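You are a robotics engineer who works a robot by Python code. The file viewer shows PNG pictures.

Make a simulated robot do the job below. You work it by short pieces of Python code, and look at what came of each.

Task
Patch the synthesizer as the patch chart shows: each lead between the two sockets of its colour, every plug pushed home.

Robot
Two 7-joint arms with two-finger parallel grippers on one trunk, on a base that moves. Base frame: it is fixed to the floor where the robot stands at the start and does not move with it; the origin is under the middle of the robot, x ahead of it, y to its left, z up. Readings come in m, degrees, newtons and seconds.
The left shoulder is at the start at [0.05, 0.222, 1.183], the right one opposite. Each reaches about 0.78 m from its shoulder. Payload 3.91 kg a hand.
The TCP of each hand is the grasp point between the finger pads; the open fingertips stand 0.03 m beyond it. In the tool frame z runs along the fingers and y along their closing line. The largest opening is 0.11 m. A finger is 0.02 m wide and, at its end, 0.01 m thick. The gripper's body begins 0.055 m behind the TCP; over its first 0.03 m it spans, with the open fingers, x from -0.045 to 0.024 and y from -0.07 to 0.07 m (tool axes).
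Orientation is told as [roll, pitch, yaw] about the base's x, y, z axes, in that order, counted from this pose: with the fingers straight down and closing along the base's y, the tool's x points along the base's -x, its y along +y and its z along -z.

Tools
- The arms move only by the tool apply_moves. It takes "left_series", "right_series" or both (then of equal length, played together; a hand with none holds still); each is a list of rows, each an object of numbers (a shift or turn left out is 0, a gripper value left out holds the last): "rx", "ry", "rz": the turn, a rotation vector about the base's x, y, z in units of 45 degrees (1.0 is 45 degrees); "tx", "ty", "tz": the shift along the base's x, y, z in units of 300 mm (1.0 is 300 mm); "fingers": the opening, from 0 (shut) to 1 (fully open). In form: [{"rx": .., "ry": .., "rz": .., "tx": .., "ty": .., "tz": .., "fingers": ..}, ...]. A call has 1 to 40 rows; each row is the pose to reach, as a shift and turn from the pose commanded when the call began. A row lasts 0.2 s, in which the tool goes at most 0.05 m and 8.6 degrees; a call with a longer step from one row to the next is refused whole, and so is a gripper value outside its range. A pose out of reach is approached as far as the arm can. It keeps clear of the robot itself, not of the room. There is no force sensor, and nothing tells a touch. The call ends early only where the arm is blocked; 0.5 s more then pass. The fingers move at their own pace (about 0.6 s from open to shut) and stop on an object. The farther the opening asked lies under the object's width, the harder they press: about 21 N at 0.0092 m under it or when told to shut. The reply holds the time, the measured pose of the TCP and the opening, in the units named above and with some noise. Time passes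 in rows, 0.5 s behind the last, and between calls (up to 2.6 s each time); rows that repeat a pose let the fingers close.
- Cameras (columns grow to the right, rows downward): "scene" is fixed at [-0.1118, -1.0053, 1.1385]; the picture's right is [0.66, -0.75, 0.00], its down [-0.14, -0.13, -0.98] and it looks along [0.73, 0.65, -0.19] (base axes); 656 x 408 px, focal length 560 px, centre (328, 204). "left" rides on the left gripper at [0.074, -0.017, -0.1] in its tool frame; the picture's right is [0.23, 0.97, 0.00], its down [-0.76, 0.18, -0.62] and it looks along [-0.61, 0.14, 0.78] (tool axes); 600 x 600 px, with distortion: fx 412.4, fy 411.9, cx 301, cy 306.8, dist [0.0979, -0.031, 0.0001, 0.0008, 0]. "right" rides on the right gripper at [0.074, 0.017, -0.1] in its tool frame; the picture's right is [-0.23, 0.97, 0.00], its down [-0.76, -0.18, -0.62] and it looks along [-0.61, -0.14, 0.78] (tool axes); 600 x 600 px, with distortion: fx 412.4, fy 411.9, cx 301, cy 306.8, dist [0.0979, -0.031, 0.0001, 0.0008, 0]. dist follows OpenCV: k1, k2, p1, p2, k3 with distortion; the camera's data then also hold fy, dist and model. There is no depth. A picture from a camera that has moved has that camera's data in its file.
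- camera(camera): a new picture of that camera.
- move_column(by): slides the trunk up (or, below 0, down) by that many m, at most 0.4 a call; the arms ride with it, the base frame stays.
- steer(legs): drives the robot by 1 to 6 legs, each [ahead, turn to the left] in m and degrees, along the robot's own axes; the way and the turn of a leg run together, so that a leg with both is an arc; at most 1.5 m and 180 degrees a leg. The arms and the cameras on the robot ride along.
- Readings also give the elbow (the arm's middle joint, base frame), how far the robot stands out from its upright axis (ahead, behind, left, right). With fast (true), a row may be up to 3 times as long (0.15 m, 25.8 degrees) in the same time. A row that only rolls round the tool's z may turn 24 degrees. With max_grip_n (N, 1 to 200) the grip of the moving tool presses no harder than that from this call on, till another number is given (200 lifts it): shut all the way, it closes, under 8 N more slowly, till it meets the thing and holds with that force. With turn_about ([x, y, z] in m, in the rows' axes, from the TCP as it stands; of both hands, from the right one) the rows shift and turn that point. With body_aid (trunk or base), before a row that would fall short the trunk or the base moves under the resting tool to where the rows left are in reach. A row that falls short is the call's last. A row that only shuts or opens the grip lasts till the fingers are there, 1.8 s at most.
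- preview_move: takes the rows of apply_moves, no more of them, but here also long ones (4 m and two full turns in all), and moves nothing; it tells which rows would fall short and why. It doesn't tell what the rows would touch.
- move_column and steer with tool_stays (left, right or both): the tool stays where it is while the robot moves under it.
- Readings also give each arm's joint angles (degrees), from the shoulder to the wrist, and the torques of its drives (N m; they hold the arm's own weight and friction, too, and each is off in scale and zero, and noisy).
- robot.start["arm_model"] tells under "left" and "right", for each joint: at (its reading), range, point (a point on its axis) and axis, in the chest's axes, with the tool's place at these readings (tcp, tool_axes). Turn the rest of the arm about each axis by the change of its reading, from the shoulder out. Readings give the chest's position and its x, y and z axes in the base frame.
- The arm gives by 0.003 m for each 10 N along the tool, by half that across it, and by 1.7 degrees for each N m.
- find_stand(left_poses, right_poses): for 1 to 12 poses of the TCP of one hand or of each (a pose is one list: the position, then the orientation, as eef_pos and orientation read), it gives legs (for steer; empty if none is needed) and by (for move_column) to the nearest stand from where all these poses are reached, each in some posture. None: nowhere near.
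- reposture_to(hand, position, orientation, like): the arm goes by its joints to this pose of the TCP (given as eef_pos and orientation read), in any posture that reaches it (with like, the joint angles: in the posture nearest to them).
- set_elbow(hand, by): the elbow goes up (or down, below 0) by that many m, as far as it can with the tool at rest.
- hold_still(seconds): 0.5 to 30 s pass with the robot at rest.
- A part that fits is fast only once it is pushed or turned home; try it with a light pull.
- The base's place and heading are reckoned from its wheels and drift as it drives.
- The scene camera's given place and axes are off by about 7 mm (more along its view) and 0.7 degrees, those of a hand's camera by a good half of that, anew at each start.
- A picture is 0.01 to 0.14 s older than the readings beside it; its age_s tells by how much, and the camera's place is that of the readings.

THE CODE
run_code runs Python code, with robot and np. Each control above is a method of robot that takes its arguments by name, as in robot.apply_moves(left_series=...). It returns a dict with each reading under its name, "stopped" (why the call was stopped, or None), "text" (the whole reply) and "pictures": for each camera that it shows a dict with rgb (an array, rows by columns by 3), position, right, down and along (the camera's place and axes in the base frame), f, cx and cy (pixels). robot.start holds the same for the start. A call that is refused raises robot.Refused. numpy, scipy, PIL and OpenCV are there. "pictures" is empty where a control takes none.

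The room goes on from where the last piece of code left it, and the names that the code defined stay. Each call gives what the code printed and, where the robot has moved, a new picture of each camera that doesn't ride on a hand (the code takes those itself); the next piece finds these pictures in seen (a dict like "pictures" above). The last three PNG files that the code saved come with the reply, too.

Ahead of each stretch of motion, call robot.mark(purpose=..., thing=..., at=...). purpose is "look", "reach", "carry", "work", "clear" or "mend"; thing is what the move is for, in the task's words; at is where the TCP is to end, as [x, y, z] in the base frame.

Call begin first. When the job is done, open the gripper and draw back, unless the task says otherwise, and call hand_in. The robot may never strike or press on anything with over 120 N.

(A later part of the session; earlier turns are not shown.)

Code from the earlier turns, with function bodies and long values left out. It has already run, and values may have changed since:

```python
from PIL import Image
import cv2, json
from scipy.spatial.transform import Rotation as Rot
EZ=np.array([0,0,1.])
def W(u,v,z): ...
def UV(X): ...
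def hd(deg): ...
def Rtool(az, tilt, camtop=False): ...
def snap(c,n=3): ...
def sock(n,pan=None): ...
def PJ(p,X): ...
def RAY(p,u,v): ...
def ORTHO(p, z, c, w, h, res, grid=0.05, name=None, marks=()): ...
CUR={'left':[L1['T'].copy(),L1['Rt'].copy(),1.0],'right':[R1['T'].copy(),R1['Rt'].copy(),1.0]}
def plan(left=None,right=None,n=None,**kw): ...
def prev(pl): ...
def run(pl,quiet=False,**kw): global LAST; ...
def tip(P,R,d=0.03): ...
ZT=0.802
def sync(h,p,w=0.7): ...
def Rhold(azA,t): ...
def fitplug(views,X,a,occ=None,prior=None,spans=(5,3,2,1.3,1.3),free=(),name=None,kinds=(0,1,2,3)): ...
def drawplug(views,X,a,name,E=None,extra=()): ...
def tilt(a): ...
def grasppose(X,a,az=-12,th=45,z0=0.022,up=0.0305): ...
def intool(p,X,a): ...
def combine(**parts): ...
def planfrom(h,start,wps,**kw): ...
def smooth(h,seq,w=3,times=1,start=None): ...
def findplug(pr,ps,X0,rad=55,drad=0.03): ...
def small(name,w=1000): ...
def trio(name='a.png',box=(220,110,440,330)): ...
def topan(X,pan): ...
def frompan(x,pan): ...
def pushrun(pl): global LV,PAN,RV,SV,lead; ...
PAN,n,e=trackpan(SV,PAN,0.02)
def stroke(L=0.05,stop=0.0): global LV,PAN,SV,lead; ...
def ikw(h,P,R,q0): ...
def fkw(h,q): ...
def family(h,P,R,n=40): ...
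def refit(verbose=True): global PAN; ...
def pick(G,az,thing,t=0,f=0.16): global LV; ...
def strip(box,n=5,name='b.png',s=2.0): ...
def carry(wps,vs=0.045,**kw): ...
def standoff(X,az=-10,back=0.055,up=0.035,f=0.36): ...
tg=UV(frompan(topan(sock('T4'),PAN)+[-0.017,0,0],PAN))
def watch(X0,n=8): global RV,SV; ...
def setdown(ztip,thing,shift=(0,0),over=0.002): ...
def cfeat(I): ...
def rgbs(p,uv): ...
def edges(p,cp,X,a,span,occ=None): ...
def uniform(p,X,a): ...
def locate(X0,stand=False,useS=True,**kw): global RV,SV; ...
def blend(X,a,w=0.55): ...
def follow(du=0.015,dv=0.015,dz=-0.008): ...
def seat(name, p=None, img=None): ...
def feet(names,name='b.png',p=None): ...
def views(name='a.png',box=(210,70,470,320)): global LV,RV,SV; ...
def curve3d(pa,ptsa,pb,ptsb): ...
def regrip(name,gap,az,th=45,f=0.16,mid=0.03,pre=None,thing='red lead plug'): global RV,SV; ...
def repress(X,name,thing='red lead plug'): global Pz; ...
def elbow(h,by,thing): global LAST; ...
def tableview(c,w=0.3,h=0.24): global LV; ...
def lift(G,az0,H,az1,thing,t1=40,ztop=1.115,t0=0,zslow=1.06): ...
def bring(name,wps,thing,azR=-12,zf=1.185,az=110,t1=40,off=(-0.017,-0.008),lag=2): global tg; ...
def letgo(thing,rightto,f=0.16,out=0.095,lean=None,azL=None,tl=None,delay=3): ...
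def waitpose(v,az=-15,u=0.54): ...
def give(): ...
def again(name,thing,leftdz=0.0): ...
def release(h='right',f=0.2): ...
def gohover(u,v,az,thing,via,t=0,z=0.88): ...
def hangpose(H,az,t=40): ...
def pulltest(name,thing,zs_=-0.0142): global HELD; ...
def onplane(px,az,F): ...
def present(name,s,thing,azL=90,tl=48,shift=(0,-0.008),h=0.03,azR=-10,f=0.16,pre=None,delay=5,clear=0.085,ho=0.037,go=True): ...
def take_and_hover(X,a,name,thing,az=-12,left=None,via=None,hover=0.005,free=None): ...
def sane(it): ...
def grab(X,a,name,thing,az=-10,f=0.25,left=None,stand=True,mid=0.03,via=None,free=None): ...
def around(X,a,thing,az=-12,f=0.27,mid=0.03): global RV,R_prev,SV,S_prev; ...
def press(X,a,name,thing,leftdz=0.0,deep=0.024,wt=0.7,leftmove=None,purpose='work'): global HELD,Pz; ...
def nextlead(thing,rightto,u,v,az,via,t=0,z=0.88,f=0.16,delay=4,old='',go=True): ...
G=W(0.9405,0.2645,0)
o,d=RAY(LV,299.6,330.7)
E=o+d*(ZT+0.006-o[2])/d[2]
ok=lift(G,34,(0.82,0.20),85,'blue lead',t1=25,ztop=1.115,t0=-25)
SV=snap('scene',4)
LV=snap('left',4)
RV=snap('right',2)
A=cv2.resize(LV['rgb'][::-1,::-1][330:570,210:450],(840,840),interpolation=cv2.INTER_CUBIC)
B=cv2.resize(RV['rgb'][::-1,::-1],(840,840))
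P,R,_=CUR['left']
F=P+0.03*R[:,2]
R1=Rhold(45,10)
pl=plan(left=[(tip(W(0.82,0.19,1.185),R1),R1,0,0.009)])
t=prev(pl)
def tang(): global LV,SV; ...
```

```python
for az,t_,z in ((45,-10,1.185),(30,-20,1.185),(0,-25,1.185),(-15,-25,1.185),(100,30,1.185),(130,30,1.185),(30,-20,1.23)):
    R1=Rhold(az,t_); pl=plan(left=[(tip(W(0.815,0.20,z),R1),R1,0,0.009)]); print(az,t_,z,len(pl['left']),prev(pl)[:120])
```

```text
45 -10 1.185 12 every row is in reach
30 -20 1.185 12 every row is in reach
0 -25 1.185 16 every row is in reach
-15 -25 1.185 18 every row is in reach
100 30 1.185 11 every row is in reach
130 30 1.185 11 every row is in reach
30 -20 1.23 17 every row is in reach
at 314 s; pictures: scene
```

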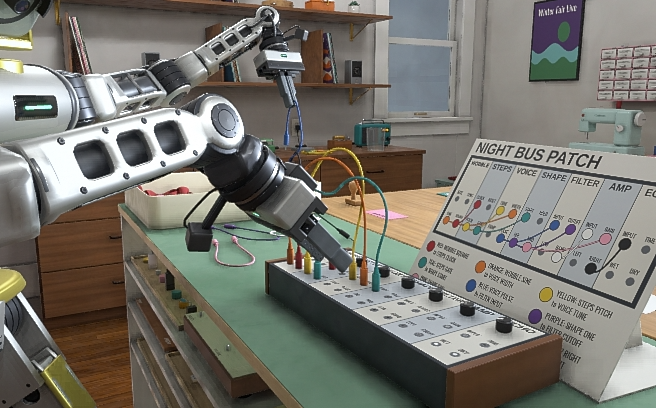

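```python
R1=Rhold(30,-15); pl=plan(left=[(tip(W(0.815,0.20,1.185),R1),R1,0,0.009)]); t=prev(pl); print(len(pl['left']),t)
if t.startswith('every'):
    robot.mark(purpose='mend',thing='blue lead',at=[float(x) for x in pl['left'][-1][0]]); run(pl); tang()
```

```text
12 every row is in reach
left t 316.4 uv [0.8106 0.1948 1.213 ] err mm [ 0.6  0.7 -1. ] deg [-0.07 -0.27  0.25] w 0.003 q [134.8, 50.7, -111.2, 52.4, -93.1, 113.9, -109.2] elbow [0.55 0.26 1.26]
at 317 s; pictures: scene, a.png
```

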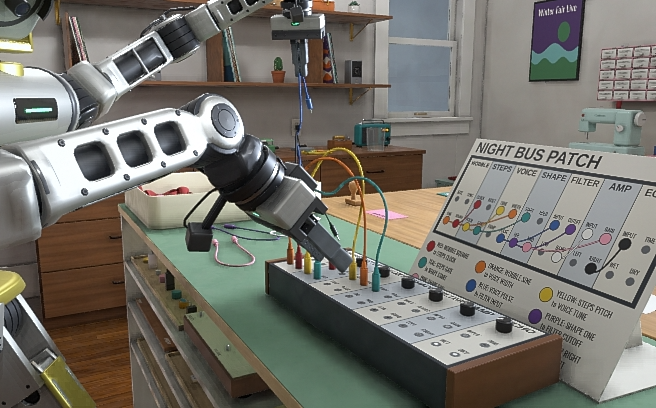

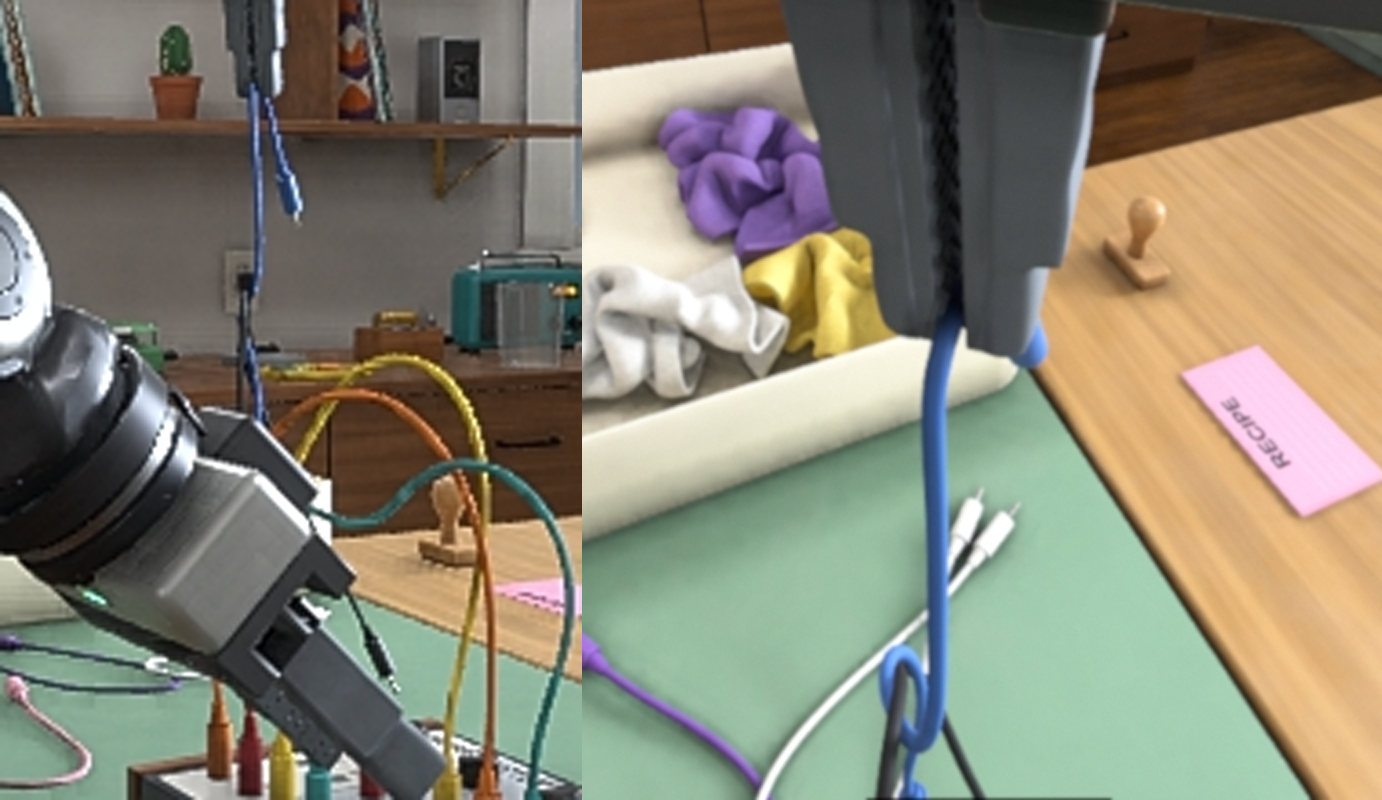

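```python
LV=snap('left',6); SV=snap('scene',6)
A=cv2.resize(LV['rgb'][::-1,::-1][490:600,215:325],(880,880),interpolation=cv2.INTER_LANCZOS4)
S=SV['rgb'][100:180,275:325].astype(float); S=np.clip((S/255)**0.6*255,0,255).astype(np.uint8)
B=cv2.resize(S,(550,880),interpolation=cv2.INTER_LANCZOS4); Image.fromarray(np.hstack([A,B])).save('a.png')
```

```text
at 319 s; pictures: a.png
```

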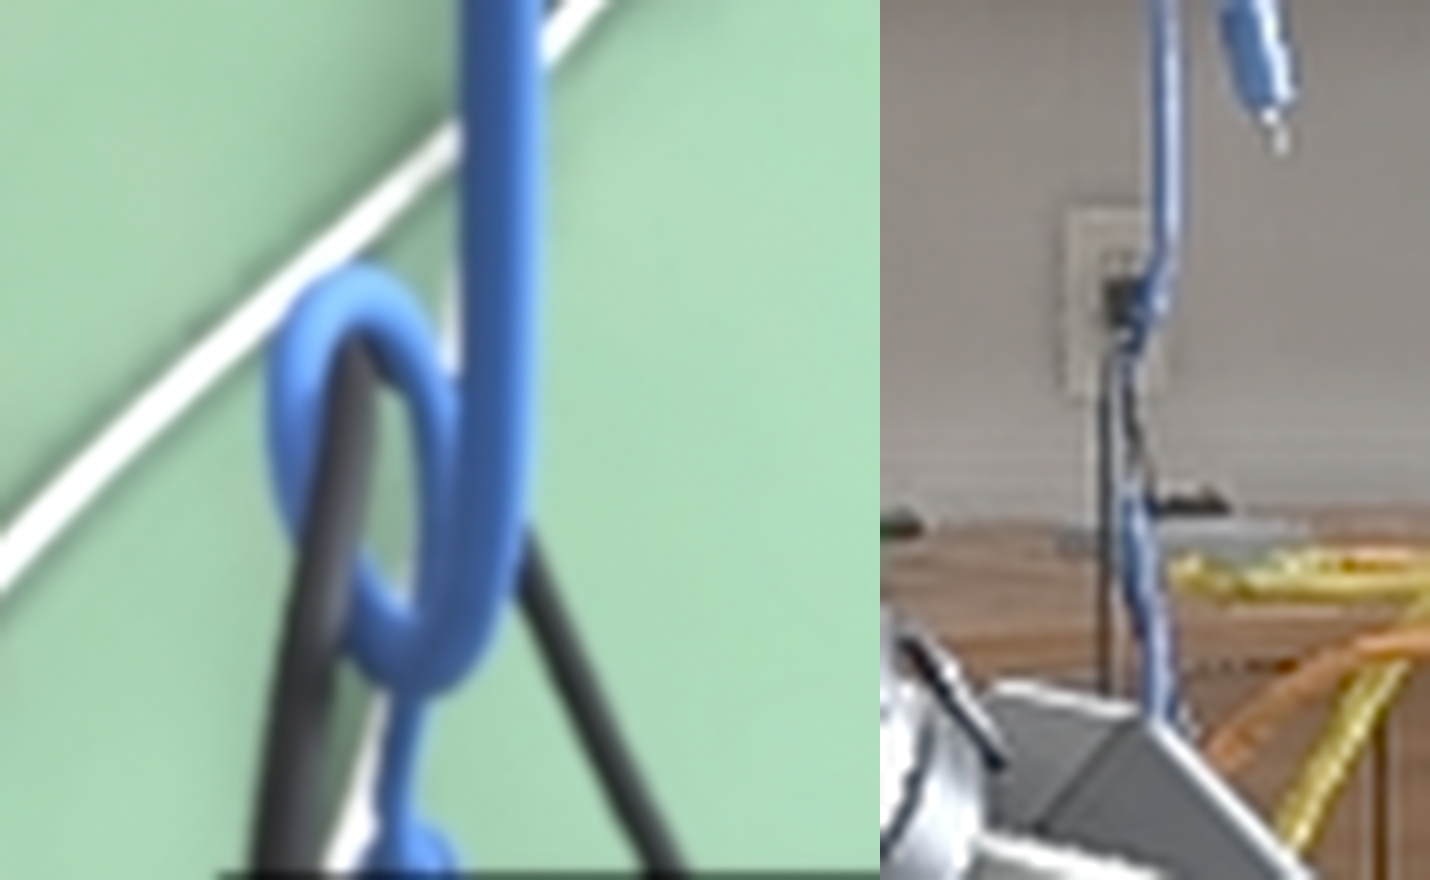

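```python
P,R,_=CUR['left']; d=hd(30)
amp=[0.02,-0.025,0.025,-0.025,0.025,-0.025,0.02,0]
seq=[(P+k*d*0.98,R,0) for k in amp]; pl={'left':seq}; t=prev(pl); print(t)
if t.startswith('every'):
    robot.mark(purpose='mend',thing='blue lead',at=[float(x) for x in P]); run(pl); tang()
```

```text
every row is in reach
left t 320.8 uv [0.811  0.1957 1.2153] err mm [1.  1.6 1.3] deg [-0.12 -0.18  0.35] w 0.003 q [136.7, 50.4, -114.9, 52.4, -90.8, 112.9, -109.2] elbow [0.54 0.26 1.26]
at 321 s; pictures: scene, a.png
```

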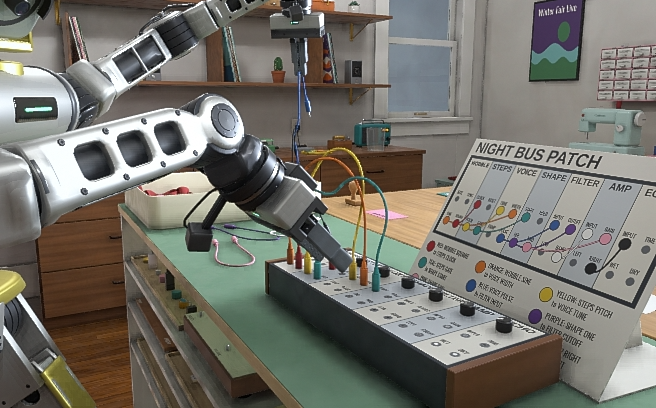

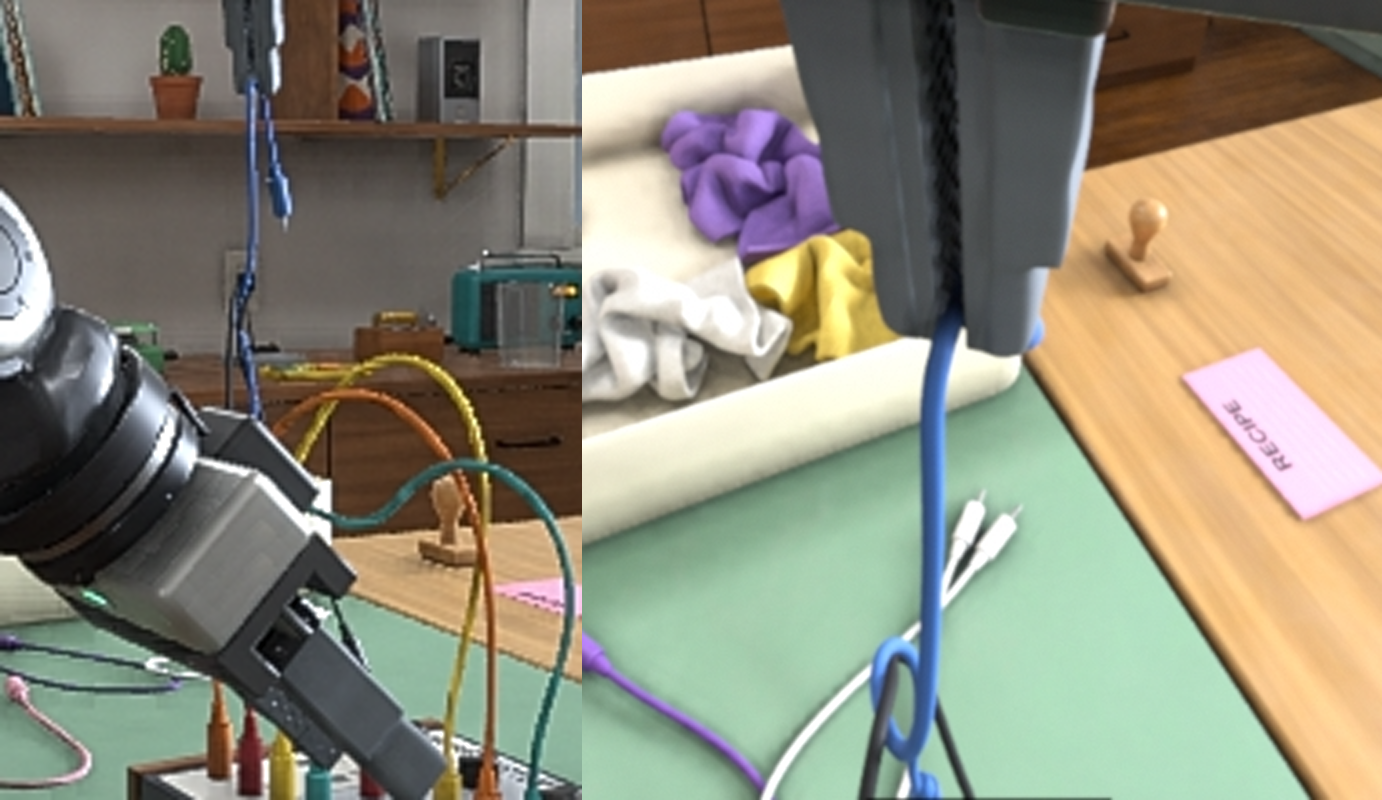

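```python
for (u,v,z,az,tl) in ((0.73,0.08,0.95,10,45),(0.73,0.08,0.95,10,55),(0.73,0.08,0.95,10,65),(0.73,0.08,0.86,10,55),(0.70,0.08,0.86,10,55),(0.70,0.08,0.84,10,45),(0.76,0.10,0.95,10,65),(0.72,0.05,0.85,8,50)):
    R=Rtool(az,tl); Rv=Rtool(0,50)
    pl=plan(right=[(tip(W(0.54,-0.25,0.99),Rtool(-8,47)),Rtool(-8,47),0.36),(tip(W(0.56,-0.06,1.0),Rv),Rv,0.36),(tip(W(u,v,z)-0.08*hd(az),R),R,0.36),(tip(W(u,v,z),R),R,0.36)])
    print(u,v,z,az,tl,len(pl['right']),prev(pl)[:140])
Rl=Rhold(100,28); print(prev(plan(left=[(tip(W(0.715,0.12,1.17),Rl),Rl,0,0.012),(tip(W(0.68,0.17,1.30),Rhold(105,40)),Rhold(105,40),0,0.012)]))[:200])
```

```text
0.73 0.08 0.95 10 45 19 right hand would fall short: row 17, 18, 19 (row 17: joint 2 at its end (1 is at the shoulder); short by 0.003 m and 0.0 degrees; no clear p
0.73 0.08 0.95 10 55 19 right hand would fall short: row 18, 19 (row 18: joint 2 at its end (1 is at the shoulder); short by 0.006 m and 0.0 degrees; no clear postu
0.73 0.08 0.95 10 65 19 every row is in reach
0.73 0.08 0.86 10 55 20 right hand would fall short: row 19, 20 (row 19: joint 2 at its end (1 is at the shoulder); short by 0.009 m and 0.0 degrees; no clear postu
0.7 0.08 0.86 10 55 20 right hand would fall short: row 20 (row 20: joint 2 at its end (1 is at the shoulder); short by 0.005 m and 0.0 degrees; no clear posture r
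0.7 0.08 0.84 10 45 20 right hand would fall short: row 19, 20 (row 19: joint 2 at its end (1 is at the shoulder); short by 0.013 m and 0.0 degrees; no clear postu
0.76 0.1 0.95 10 65 20 right hand would fall short: row 19, 20 (row 19: joint 2 at its end (1 is at the shoulder); short by 0.023 m and 0.0 degrees; no clear postu
0.72 0.05 0.85 8 50 20 right hand would fall short: row 20 (row 20: joint 2 at its end (1 is at the shoulder); short by 0.005 m and 0.0 degrees; the last pose is i
every row is in reach
at 325 s; pictures: scene
```

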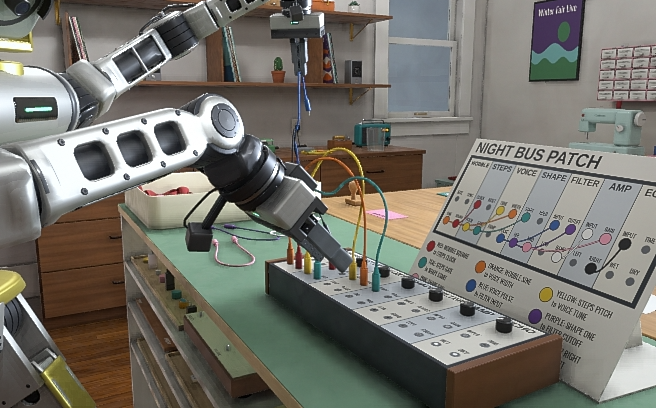

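```python
for (u,v,z,az,tl) in ((0.735,0.06,0.97,16,60),(0.735,0.06,0.97,20,55),(0.72,0.04,0.85,16,50),(0.71,0.04,0.835,14,40),(0.71,0.04,0.835,22,40)):
    R=Rtool(az,tl); Rv=Rtool(3,52)
    pl=plan(right=[(tip(W(0.54,-0.25,0.99),Rtool(-8,47)),Rtool(-8,47),0.36),(tip(W(0.56,-0.08,1.02),Rv),Rv,0.36),(tip(W(u,v,z)-0.08*hd(az),R),R,0.36),(tip(W(u,v,z),R),R,0.36)])
    print(u,v,z,az,tl,len(pl['right']),prev(pl)[:100])
Rl=Rhold(100,28); sl=smooth('left',plan(left=[(tip(W(0.70,0.12,1.165),Rl),Rl,0,0.012)])['left'],3)
R=Rtool(14,60); Rv=Rtool(3,54)
sr=plan(right=[(tip(W(0.53,-0.25,1.0),Rtool(-8,48)),Rtool(-8,48),0.36),(tip(W(0.55,-0.09,1.02),Rv),Rv,0.36),(tip(W(0.625,-0.005,1.02),R),R,0.36)])['right']
pl=combine(left=(sl,0),right=(sr,2)); t=prev(pl); print(len(sl),len(sr),t)
if t.startswith('every'):
    robot.mark(purpose='mend',thing='black lead caught on the blue lead',at=[float(x) for x in sr[-1][0]]); run(pl)
    RV=snap('right',1);SV=snap('scene',1);LV=snap('left',1)
    Image.fromarray(np.hstack([RV['rgb'][::-1,::-1],LV['rgb'][::-1,::-1]])).resize((1600,800),Image.BICUBIC).save('a.png')
```

```text
0.735 0.06 0.97 16 60 18 every row is in reach
0.735 0.06 0.97 20 55 18 every row is in reach
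0.72 0.04 0.85 16 50 20 every row is in reach
0.71 0.04 0.835 14 40 20 right hand would fall short: row 20 (row 20: joint 2 at its end (1 is at the shoulder); short by 0.0
0.71 0.04 0.835 22 40 20 right hand would fall short: row 20 (row 20: joint 2, 7 at its end (1 is at the shoulder); short by 
16 15 every row is in reach
left t 328.3 uv [0.6939 0.1321 1.1924] err mm [ 0.9 -0.1  0.9] deg [-0.02  0.09 -0.15] w 0.003 q [147.8, 78.9, -107.6, 95.9, -68.0, 100.1, -8.9] elbow [0.49 0.36 1.18]
right t 328.3 uv [ 0.6012 -0.0183  1.0362] err mm [-2.3  1.3  1.2] deg [ 0.    0.21 -0.31] w 0.0397 q [76.5, -1.3, -76.7, 104.1, -140.4, 60.7, -134.2] elbow [ 0.37 -0.37  1.05]
at 329 s; pictures: scene, a.png
```

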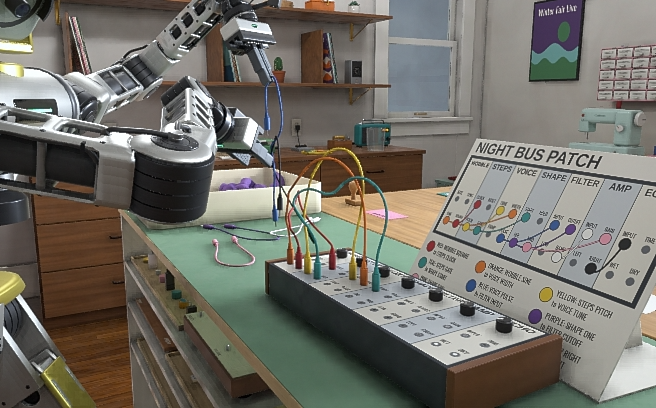

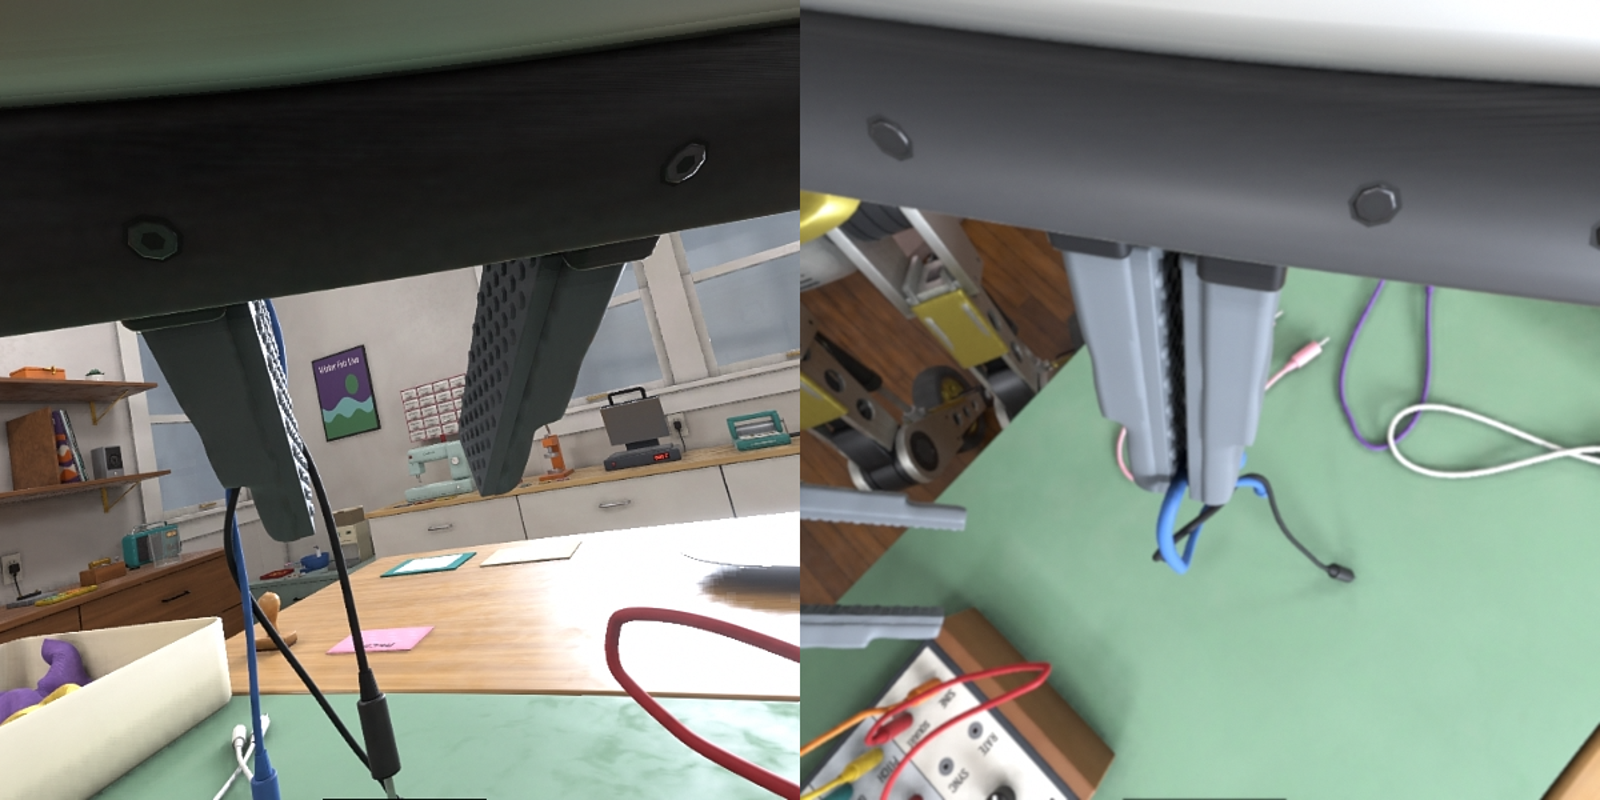

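```python
RV=snap('right',2);SV=snap('scene',3);LV=snap('left',2); RV['dv']=np.zeros(6)
o,d=RAY(RV,315,46.5); C=o+d*0.27; print(UV(C))
X,a,sc_=findplug(RV,SV,C-0.027*EZ,rad=25,drad=0.04); print(UV(X),tilt(a),sc_)
X,a,info=fitplug([RV,SV],X,a,spans=(4,3,2,1.3)); print(UV(X),tilt(a),info)
drawplug([RV,SV],X,a,'a.png'); small('a.png',900)
Image.fromarray(SV['rgb']).crop((230,70,330,240)).resize((600,1020),Image.BICUBIC).save('b.png')
print(PJ(SV,X),PJ(LV,X+0.04*a))
```

```text
[0.7046 0.0654 0.9175]
[0.6941 0.056  0.8946] [4. 4.] (0.82, 1.63)
[0.6943 0.0549 0.8948] [3.6 6.1] {'n': [62, 69], 'med': [0.18, 0.5], 'sig': [0.84, 0.58, 0.24], 'siga': [1.6, 1.1]}
[[280.2403 217.4027]] [[324.5341 182.4845]]
at 331 s; pictures: a.png, b.png
```

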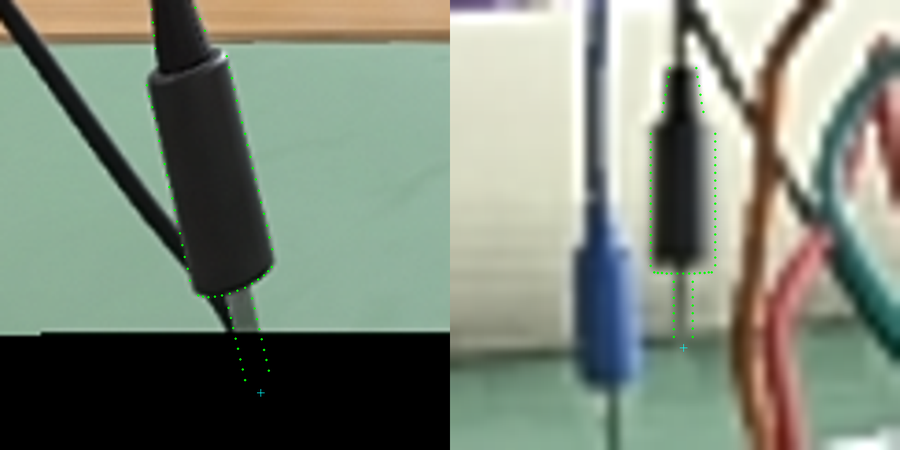

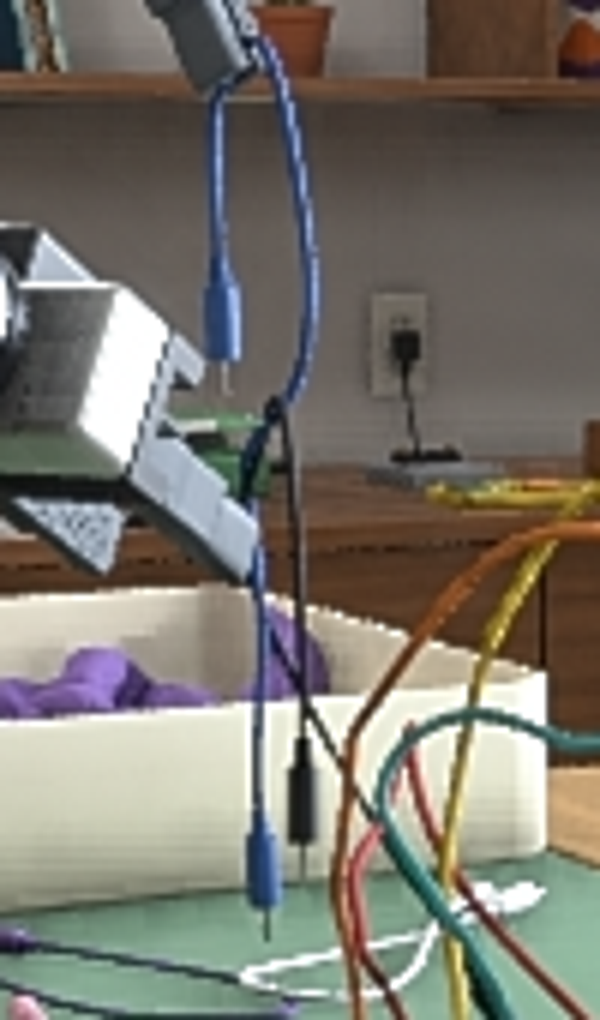

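```python
sync('right',RV,1.0)
X=X+0.003*hd(16); a=EZ.copy()
Pg,Rg=grasppose(X,a,16,th=52,z0=0.018,up=0.031)
pl=plan(right=[(Pg-0.045*Rg[:,2],Rg,0.33),(Pg,Rg,0.33,0.02)]); t=prev(pl); print(len(pl['right']),t)
if t.startswith('every'):
    robot.mark(purpose='mend',thing='black lead caught on the blue lead',at=[float(x) for x in Pg]); run(pl)
    RV=snap('right',1);SV=snap('scene',1); RV['dv']=np.zeros(6)
    X1,a1,sc_=findplug(RV,None,X,rad=45,drad=0.015); X1,a1,info=fitplug([RV],X1,a1,spans=(4,2,1.3),prior=lambda Y,b:(b-EZ)/0.08); print(info,intool(RV,X1,a1))
    drawplug([RV,SV],X1,a1,'a.png'); small('a.png',900)
    Image.fromarray(RV['rgb'][::-1,::-1]).save('b.png')
```

```text
7 every row is in reach
right t 332.5 uv [0.6848 0.0495 0.9365] err mm [-0.5  1.1 -0.3] deg [-0.09 -0.13  0.34] w 0.0372 q [73.7, -20.9, -85.5, 65.4, -131.5, 45.1, -150.0] elbow [ 0.39 -0.27  1.04]
{'n': [75], 'med': [0.16], 'sig': [1.02, 0.61, 0.23], 'siga': [1.5, 0.9]} {'tip': [25.1, 0.5, 35.2], 'theta': 59.6, 'side': 2.6, 'up': 29.1, 'z0': 20.5, 'y': 1.82}
at 333 s; pictures: scene, a.png, b.png
```

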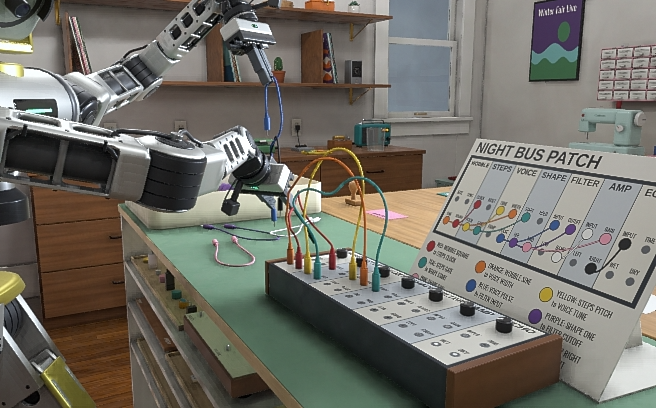

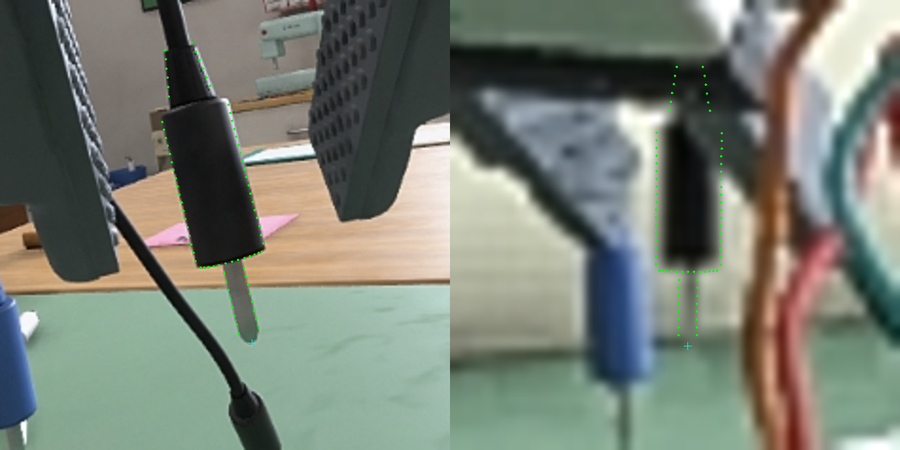

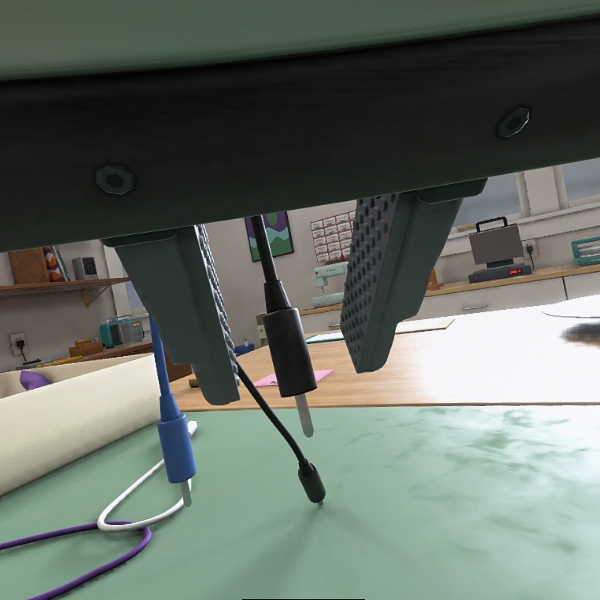

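```python
P,R,_=CUR['right']; P0=P+0.0015*R[:,1]
Rl=Rhold(105,38); sl=plan(left=[(tip(W(0.685,0.165,1.30),Rl),Rl,0,0.012)])['left']
sr=[(P0,R,0)]*4+planfrom('right',(P0,R,0),[(P0+W(0,-0.01,-0.03),R,0,0.005)])
pl=combine(right=(sr,0),left=(sl,4)); t=prev(pl); print(len(sl),t)
def both(name='a.png'):
    global RV,SV,LV
    RV=snap('right',1);SV=snap('scene',1);LV=snap('left',1)
    Image.fromarray(np.hstack([RV['rgb'][::-1,::-1],cv2.resize(SV['rgb'][0:270,200:380],(400,600),interpolation=cv2.INTER_CUBIC),LV['rgb'][::-1,::-1]])).save(name)
if t.startswith('every'):
    robot.mark(purpose='mend',thing='black lead caught on the blue lead',at=[float(x) for x in sl[-1][0]]); run(pl); both()
```

```text
14 every row is in reach
right t 336.4 uv [0.6841 0.0405 0.9062] err mm [-0.3  0.9 -0.6] deg [-0.09 -0.13  0.34] w 0.0109 q [69.7, -19.3, -86.8, 65.3, -134.5, 42.7, -150.5] elbow [ 0.39 -0.28  1.03]
left t 336.4 uv [0.6755 0.1794 1.3241] err mm [ 1.1 -0.7  0.5] deg [ 0.19  0.05 -0.  ] w 0.0032 q [156.3, 70.9, -97.1, 76.9, -67.7, 111.9, -8.5] elbow [0.48 0.35 1.23]
at 337 s; pictures: scene, a.png
```

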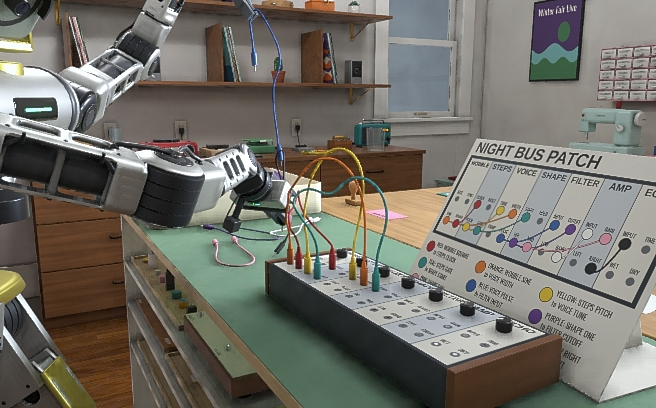

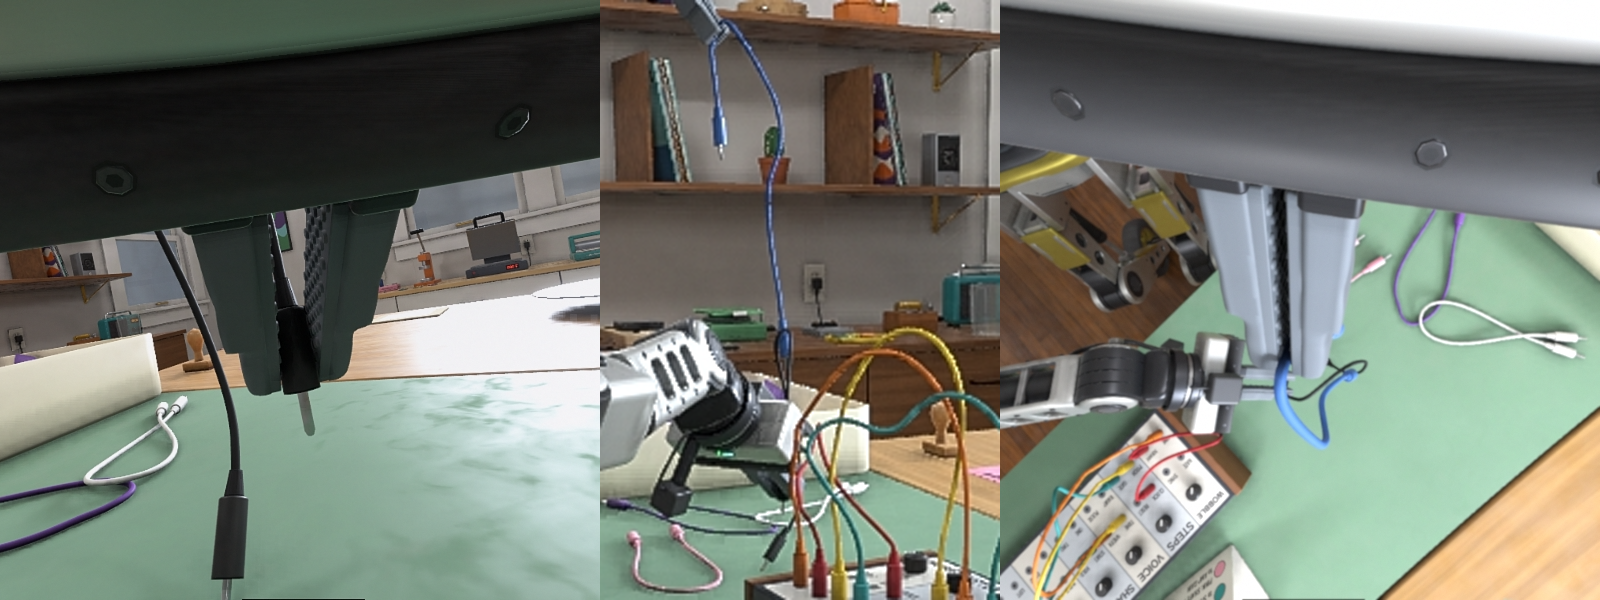

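```python
LV=snap('left',6); SV=snap('scene',6)
A=cv2.resize(LV['rgb'][::-1,::-1][330:450,270:390],(840,840),interpolation=cv2.INTER_LANCZOS4)
S=SV['rgb'][130:200,258:308].astype(float); S=np.clip((S/255)**0.6*255,0,255).astype(np.uint8)
B=cv2.resize(S,(600,840),interpolation=cv2.INTER_LANCZOS4); Image.fromarray(np.hstack([A,B])).save('a.png')
```

```text
at 338 s; pictures: a.png
```

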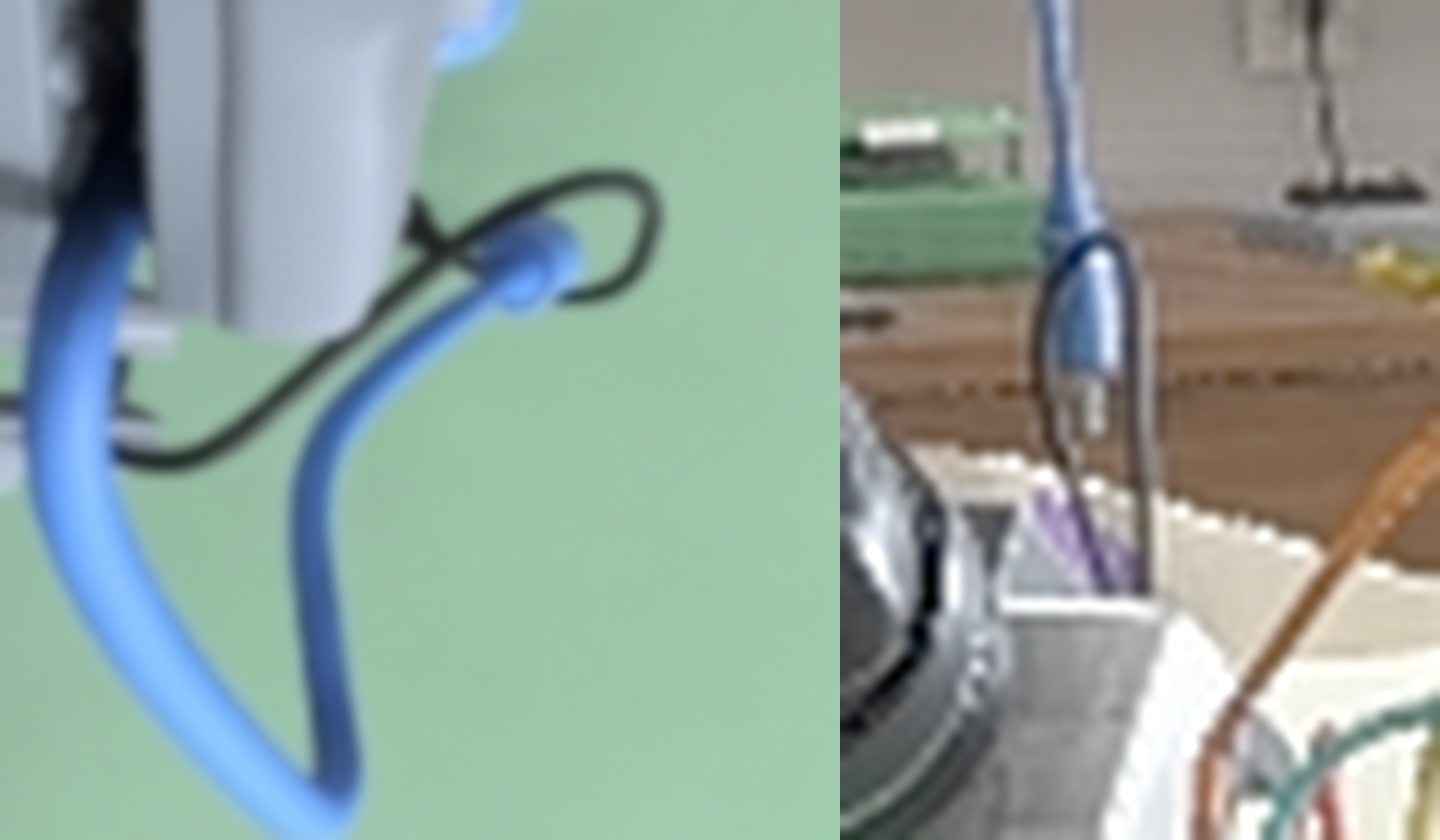

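```python
Rl=Rhold(108,44); sl=plan(left=[(tip(W(0.68,0.17,1.315),Rl),Rl,0,0.008)])['left']
Rr=Rot.from_rotvec(hd(16)*np.radians(16)).as_matrix()@Rtool(16,46)
print(UV(Rr@Rtool(16,52).T@EZ))
Pd=tip(W(0.705,0.035,0.838),Rr)
s1=plan(right=[(Pd,Rr,0,0.011)])['right']; op=[(Pd,Rr,0.3)]*2
Rv=Rtool(3,50)
s2=planfrom('right',op[-1],[(Pd-0.05*Rr[:,2],Rr,0.36,0.025),(tip(W(0.575,-0.05,0.97),Rv),Rv,0.36)])
pl=combine(right=(s1+op+s2,0),left=(sl,0)); t=prev(pl); print(len(s1),len(s2),t)
cam=Pd+Rr@np.array([0.074,0.017,-0.1]); print('cam',UV(cam),'body corners',[UV(Pd+Rr@np.array([0.024,y,-0.055])).round(3) for y in (-0.07,0.07)])
```

```text
[ 0.2457 -0.1603  0.956 ]
7 9 every row is in reach
cam [ 0.5842 -0.0452  0.8783] body corners [array([ 0.688, -0.074,  0.859]), array([0.609, 0.034, 0.897])]
at 338 s; pictures: scene
```

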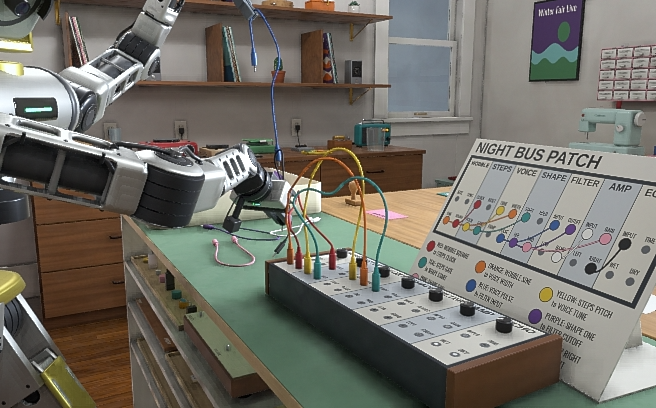

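```python
Pd=tip(W(0.70,0.045,0.838),Rr)
s1=plan(right=[(Pd,Rr,0,0.011)])['right']; op=[(Pd,Rr,0.3)]*2
Rm=Rtool(10,47); Rv=Rtool(2,47)
s2=planfrom('right',op[-1],[(tip(W(0.625,0.025,0.865),Rm),Rm,0.36,0.03),(tip(W(0.555,-0.03,0.95),Rv),Rv,0.36)])
pl=combine(right=(s1+op+s2,0),left=(sl,0)); t=prev(pl); print(len(s1),len(s2),t)
if t.startswith('every'):
    robot.mark(purpose='mend',thing='black lead caught on the blue lead',at=[float(x) for x in Pd]); run(pl); both()
```

```text
7 8 every row is in reach
right t 342.3 uv [ 0.5358 -0.0378  0.9686] err mm [ 1.1  0.4 -1.9] deg [ 0.08 -0.4   0.47] w 0.0398 q [73.6, -1.0, -83.4, 115.4, -144.1, 80.3, -117.7] elbow [ 0.37 -0.37  1.04]
left t 342.3 uv [0.6678 0.1868 1.336 ] err mm [ 0.6  0.3 -0.6] deg [0.15 0.2  0.06] w 0.0032 q [158.3, 73.3, -95.0, 79.5, -68.8, 109.3, -4.9] elbow [0.48 0.36 1.22]
at 343 s; pictures: scene, a.png
```

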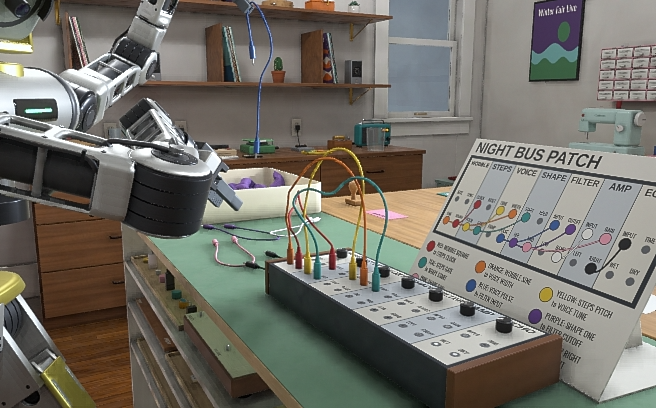

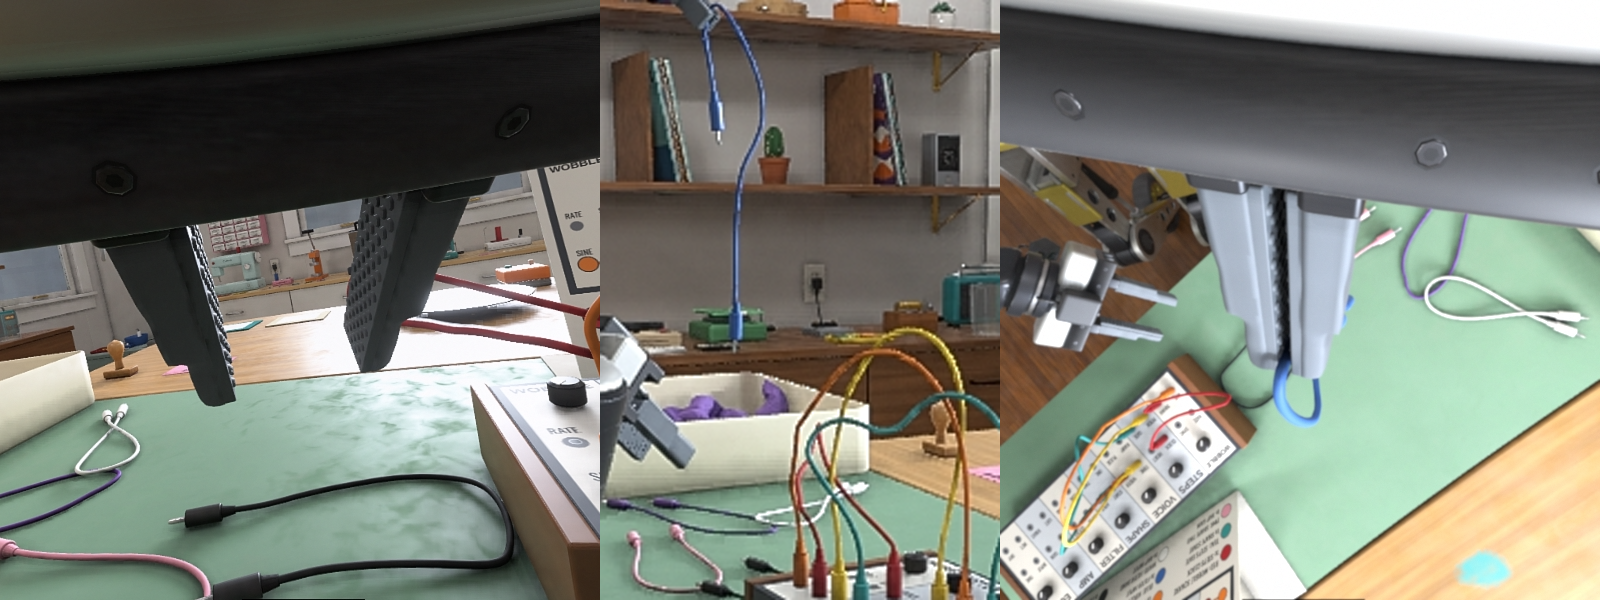

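```python
SV=snap('scene',3); P,R,_=CUR['left']; F=P+0.03*R[:,2]; print(UV(F))
Image.fromarray(SV['rgb']).crop((230,0,290,170)).resize((360,1020),Image.BICUBIC).save('a.png')
for px in [(260.5,159),(253.5,65)]: print(px,UV(onplane(px,108,F)-F))
RV=snap('right',2); RV['dv']=np.zeros(6); ORTHO(RV,ZT+0.002,(0.72,0.05),0.36,0.26,0.0004,name='b.png'); BLACKVIEW=RV
```

```text
[0.68  0.17  1.315]
(260.5, 159) [ 0.0138 -0.0177 -0.3096]
(253.5, 65) [ 0.0063 -0.008  -0.1118]
at 346 s; pictures: a.png, b.png
```

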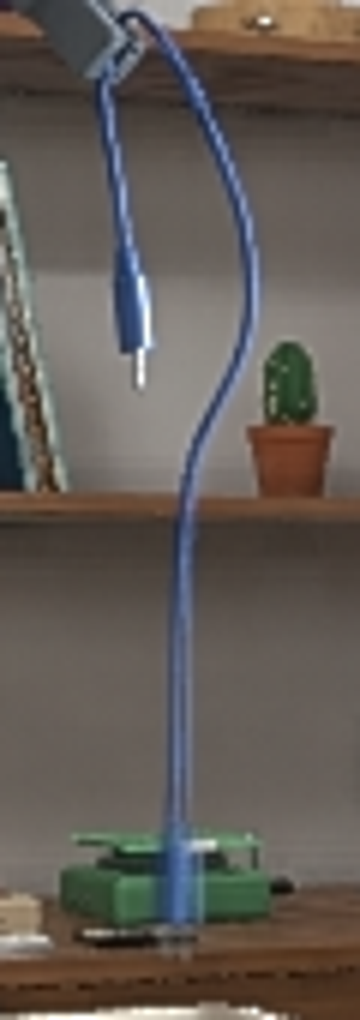

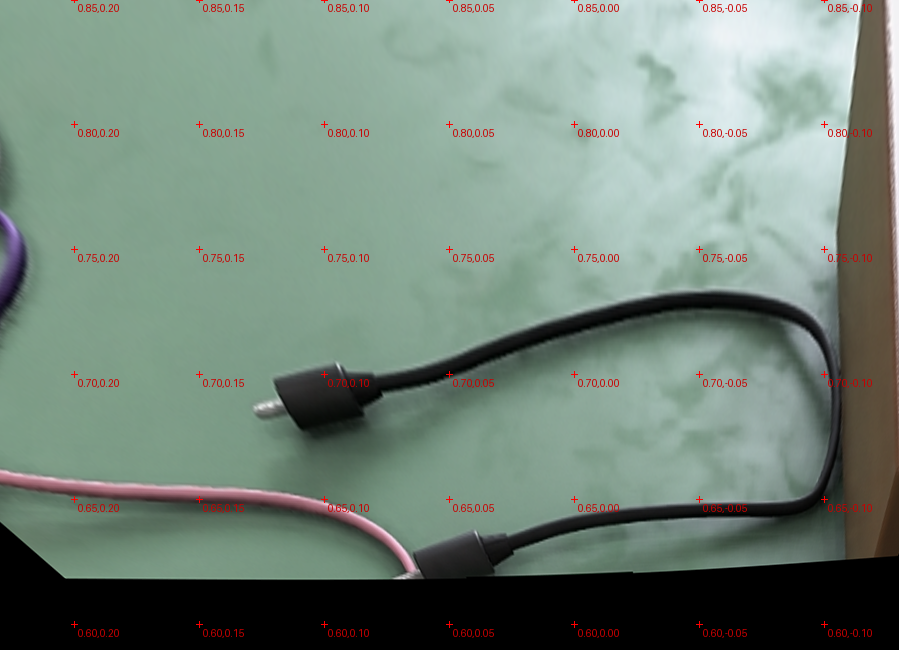

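```python
HD=0.022
def bring(name,wps,thing,azR=-12,zf=1.185,az=110,t1=40,off=(-0.017,-0.008),lag=2,rpre=None,ldelay=0,go=True):
    global tg
    sync('left',snap('left',1),0.8)
    tg=UV(frompan(topan(sock(name),PAN)+[off[0],off[1],0],PAN))
    sl=carry(wps+[(tg[0],tg[1],zf,az,t1)])
    s0=plan(right=rpre)['right'] if rpre else []
    sr=planfrom('right',s0[-1] if s0 else CUR['right'],[standoff(W(*tg),azR)],vs=0.028)
    k=max(0,ldelay+len(sl)-len(sr)+lag-len(s0))
    seq=s0+[s0[-1] if s0 else tuple(CUR['right'])]*k+sr
    pl=combine(left=(sl,ldelay),right=(seq,0)); t=prev(pl)
    if not t.startswith('every') or not go: print(len(sl),len(s0),len(seq),t); return False
    robot.mark(purpose='carry',thing=thing,at=[float(x) for x in sl[-1][0]]); run(pl); return True
rpre=[waitpose(-0.20,-8,0.525),waitpose(-0.445,-18,0.54)]
wps=[(0.63,0.02,1.27,108,44),(0.575,-0.14,1.25,110,44),(0.58,-0.31,1.24,110,44),(0.63,-0.385,1.22,110,44)]
ok=bring('T8',wps,'blue lead',azR=-17,zf=1.20,az=110,t1=44,rpre=rpre,ldelay=2)
if ok: o=watch(W(tg[0],tg[1],0.89),5); trio('a.png',box=(280,40,500,320)); small('a.png',1400)
```

```text
left t 354.6 uv [ 0.6301 -0.3608  1.2199] err mm [ 0.7  0.3 -1.7] deg [ 0.07 -0.2   0.21] w 0.0032 q [127.4, 4.0, -100.5, 65.4, -82.0, 65.3, 43.2] elbow [0.53 0.02 1.3 ]
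right t 354.6 uv [ 0.5807 -0.3972  0.9462] err mm [-0.1  0.7 -0.5] deg [ 0.24 -0.18 -0.02] w 0.0398 q [70.8, 46.9, -73.8, 108.3, -125.0, 56.6, -146.0] elbow [ 0.19 -0.54  1.05]
[[ 661.1 -398.2  887.3    0.    -4.     0.8    1.6]
 [ 650.2 -396.4  888.     4.    -4.     0.9    1.5]
 [ 662.  -400.2  888.2   -4.    -4.     0.9    1.6]
 [ 657.6 -402.6  887.8   -4.    -4.     0.9    1.6]
 [ 657.6 -402.6  887.8   -4.    -4.     0.9    1.6]]
at 363 s; pictures: scene, a.png
```

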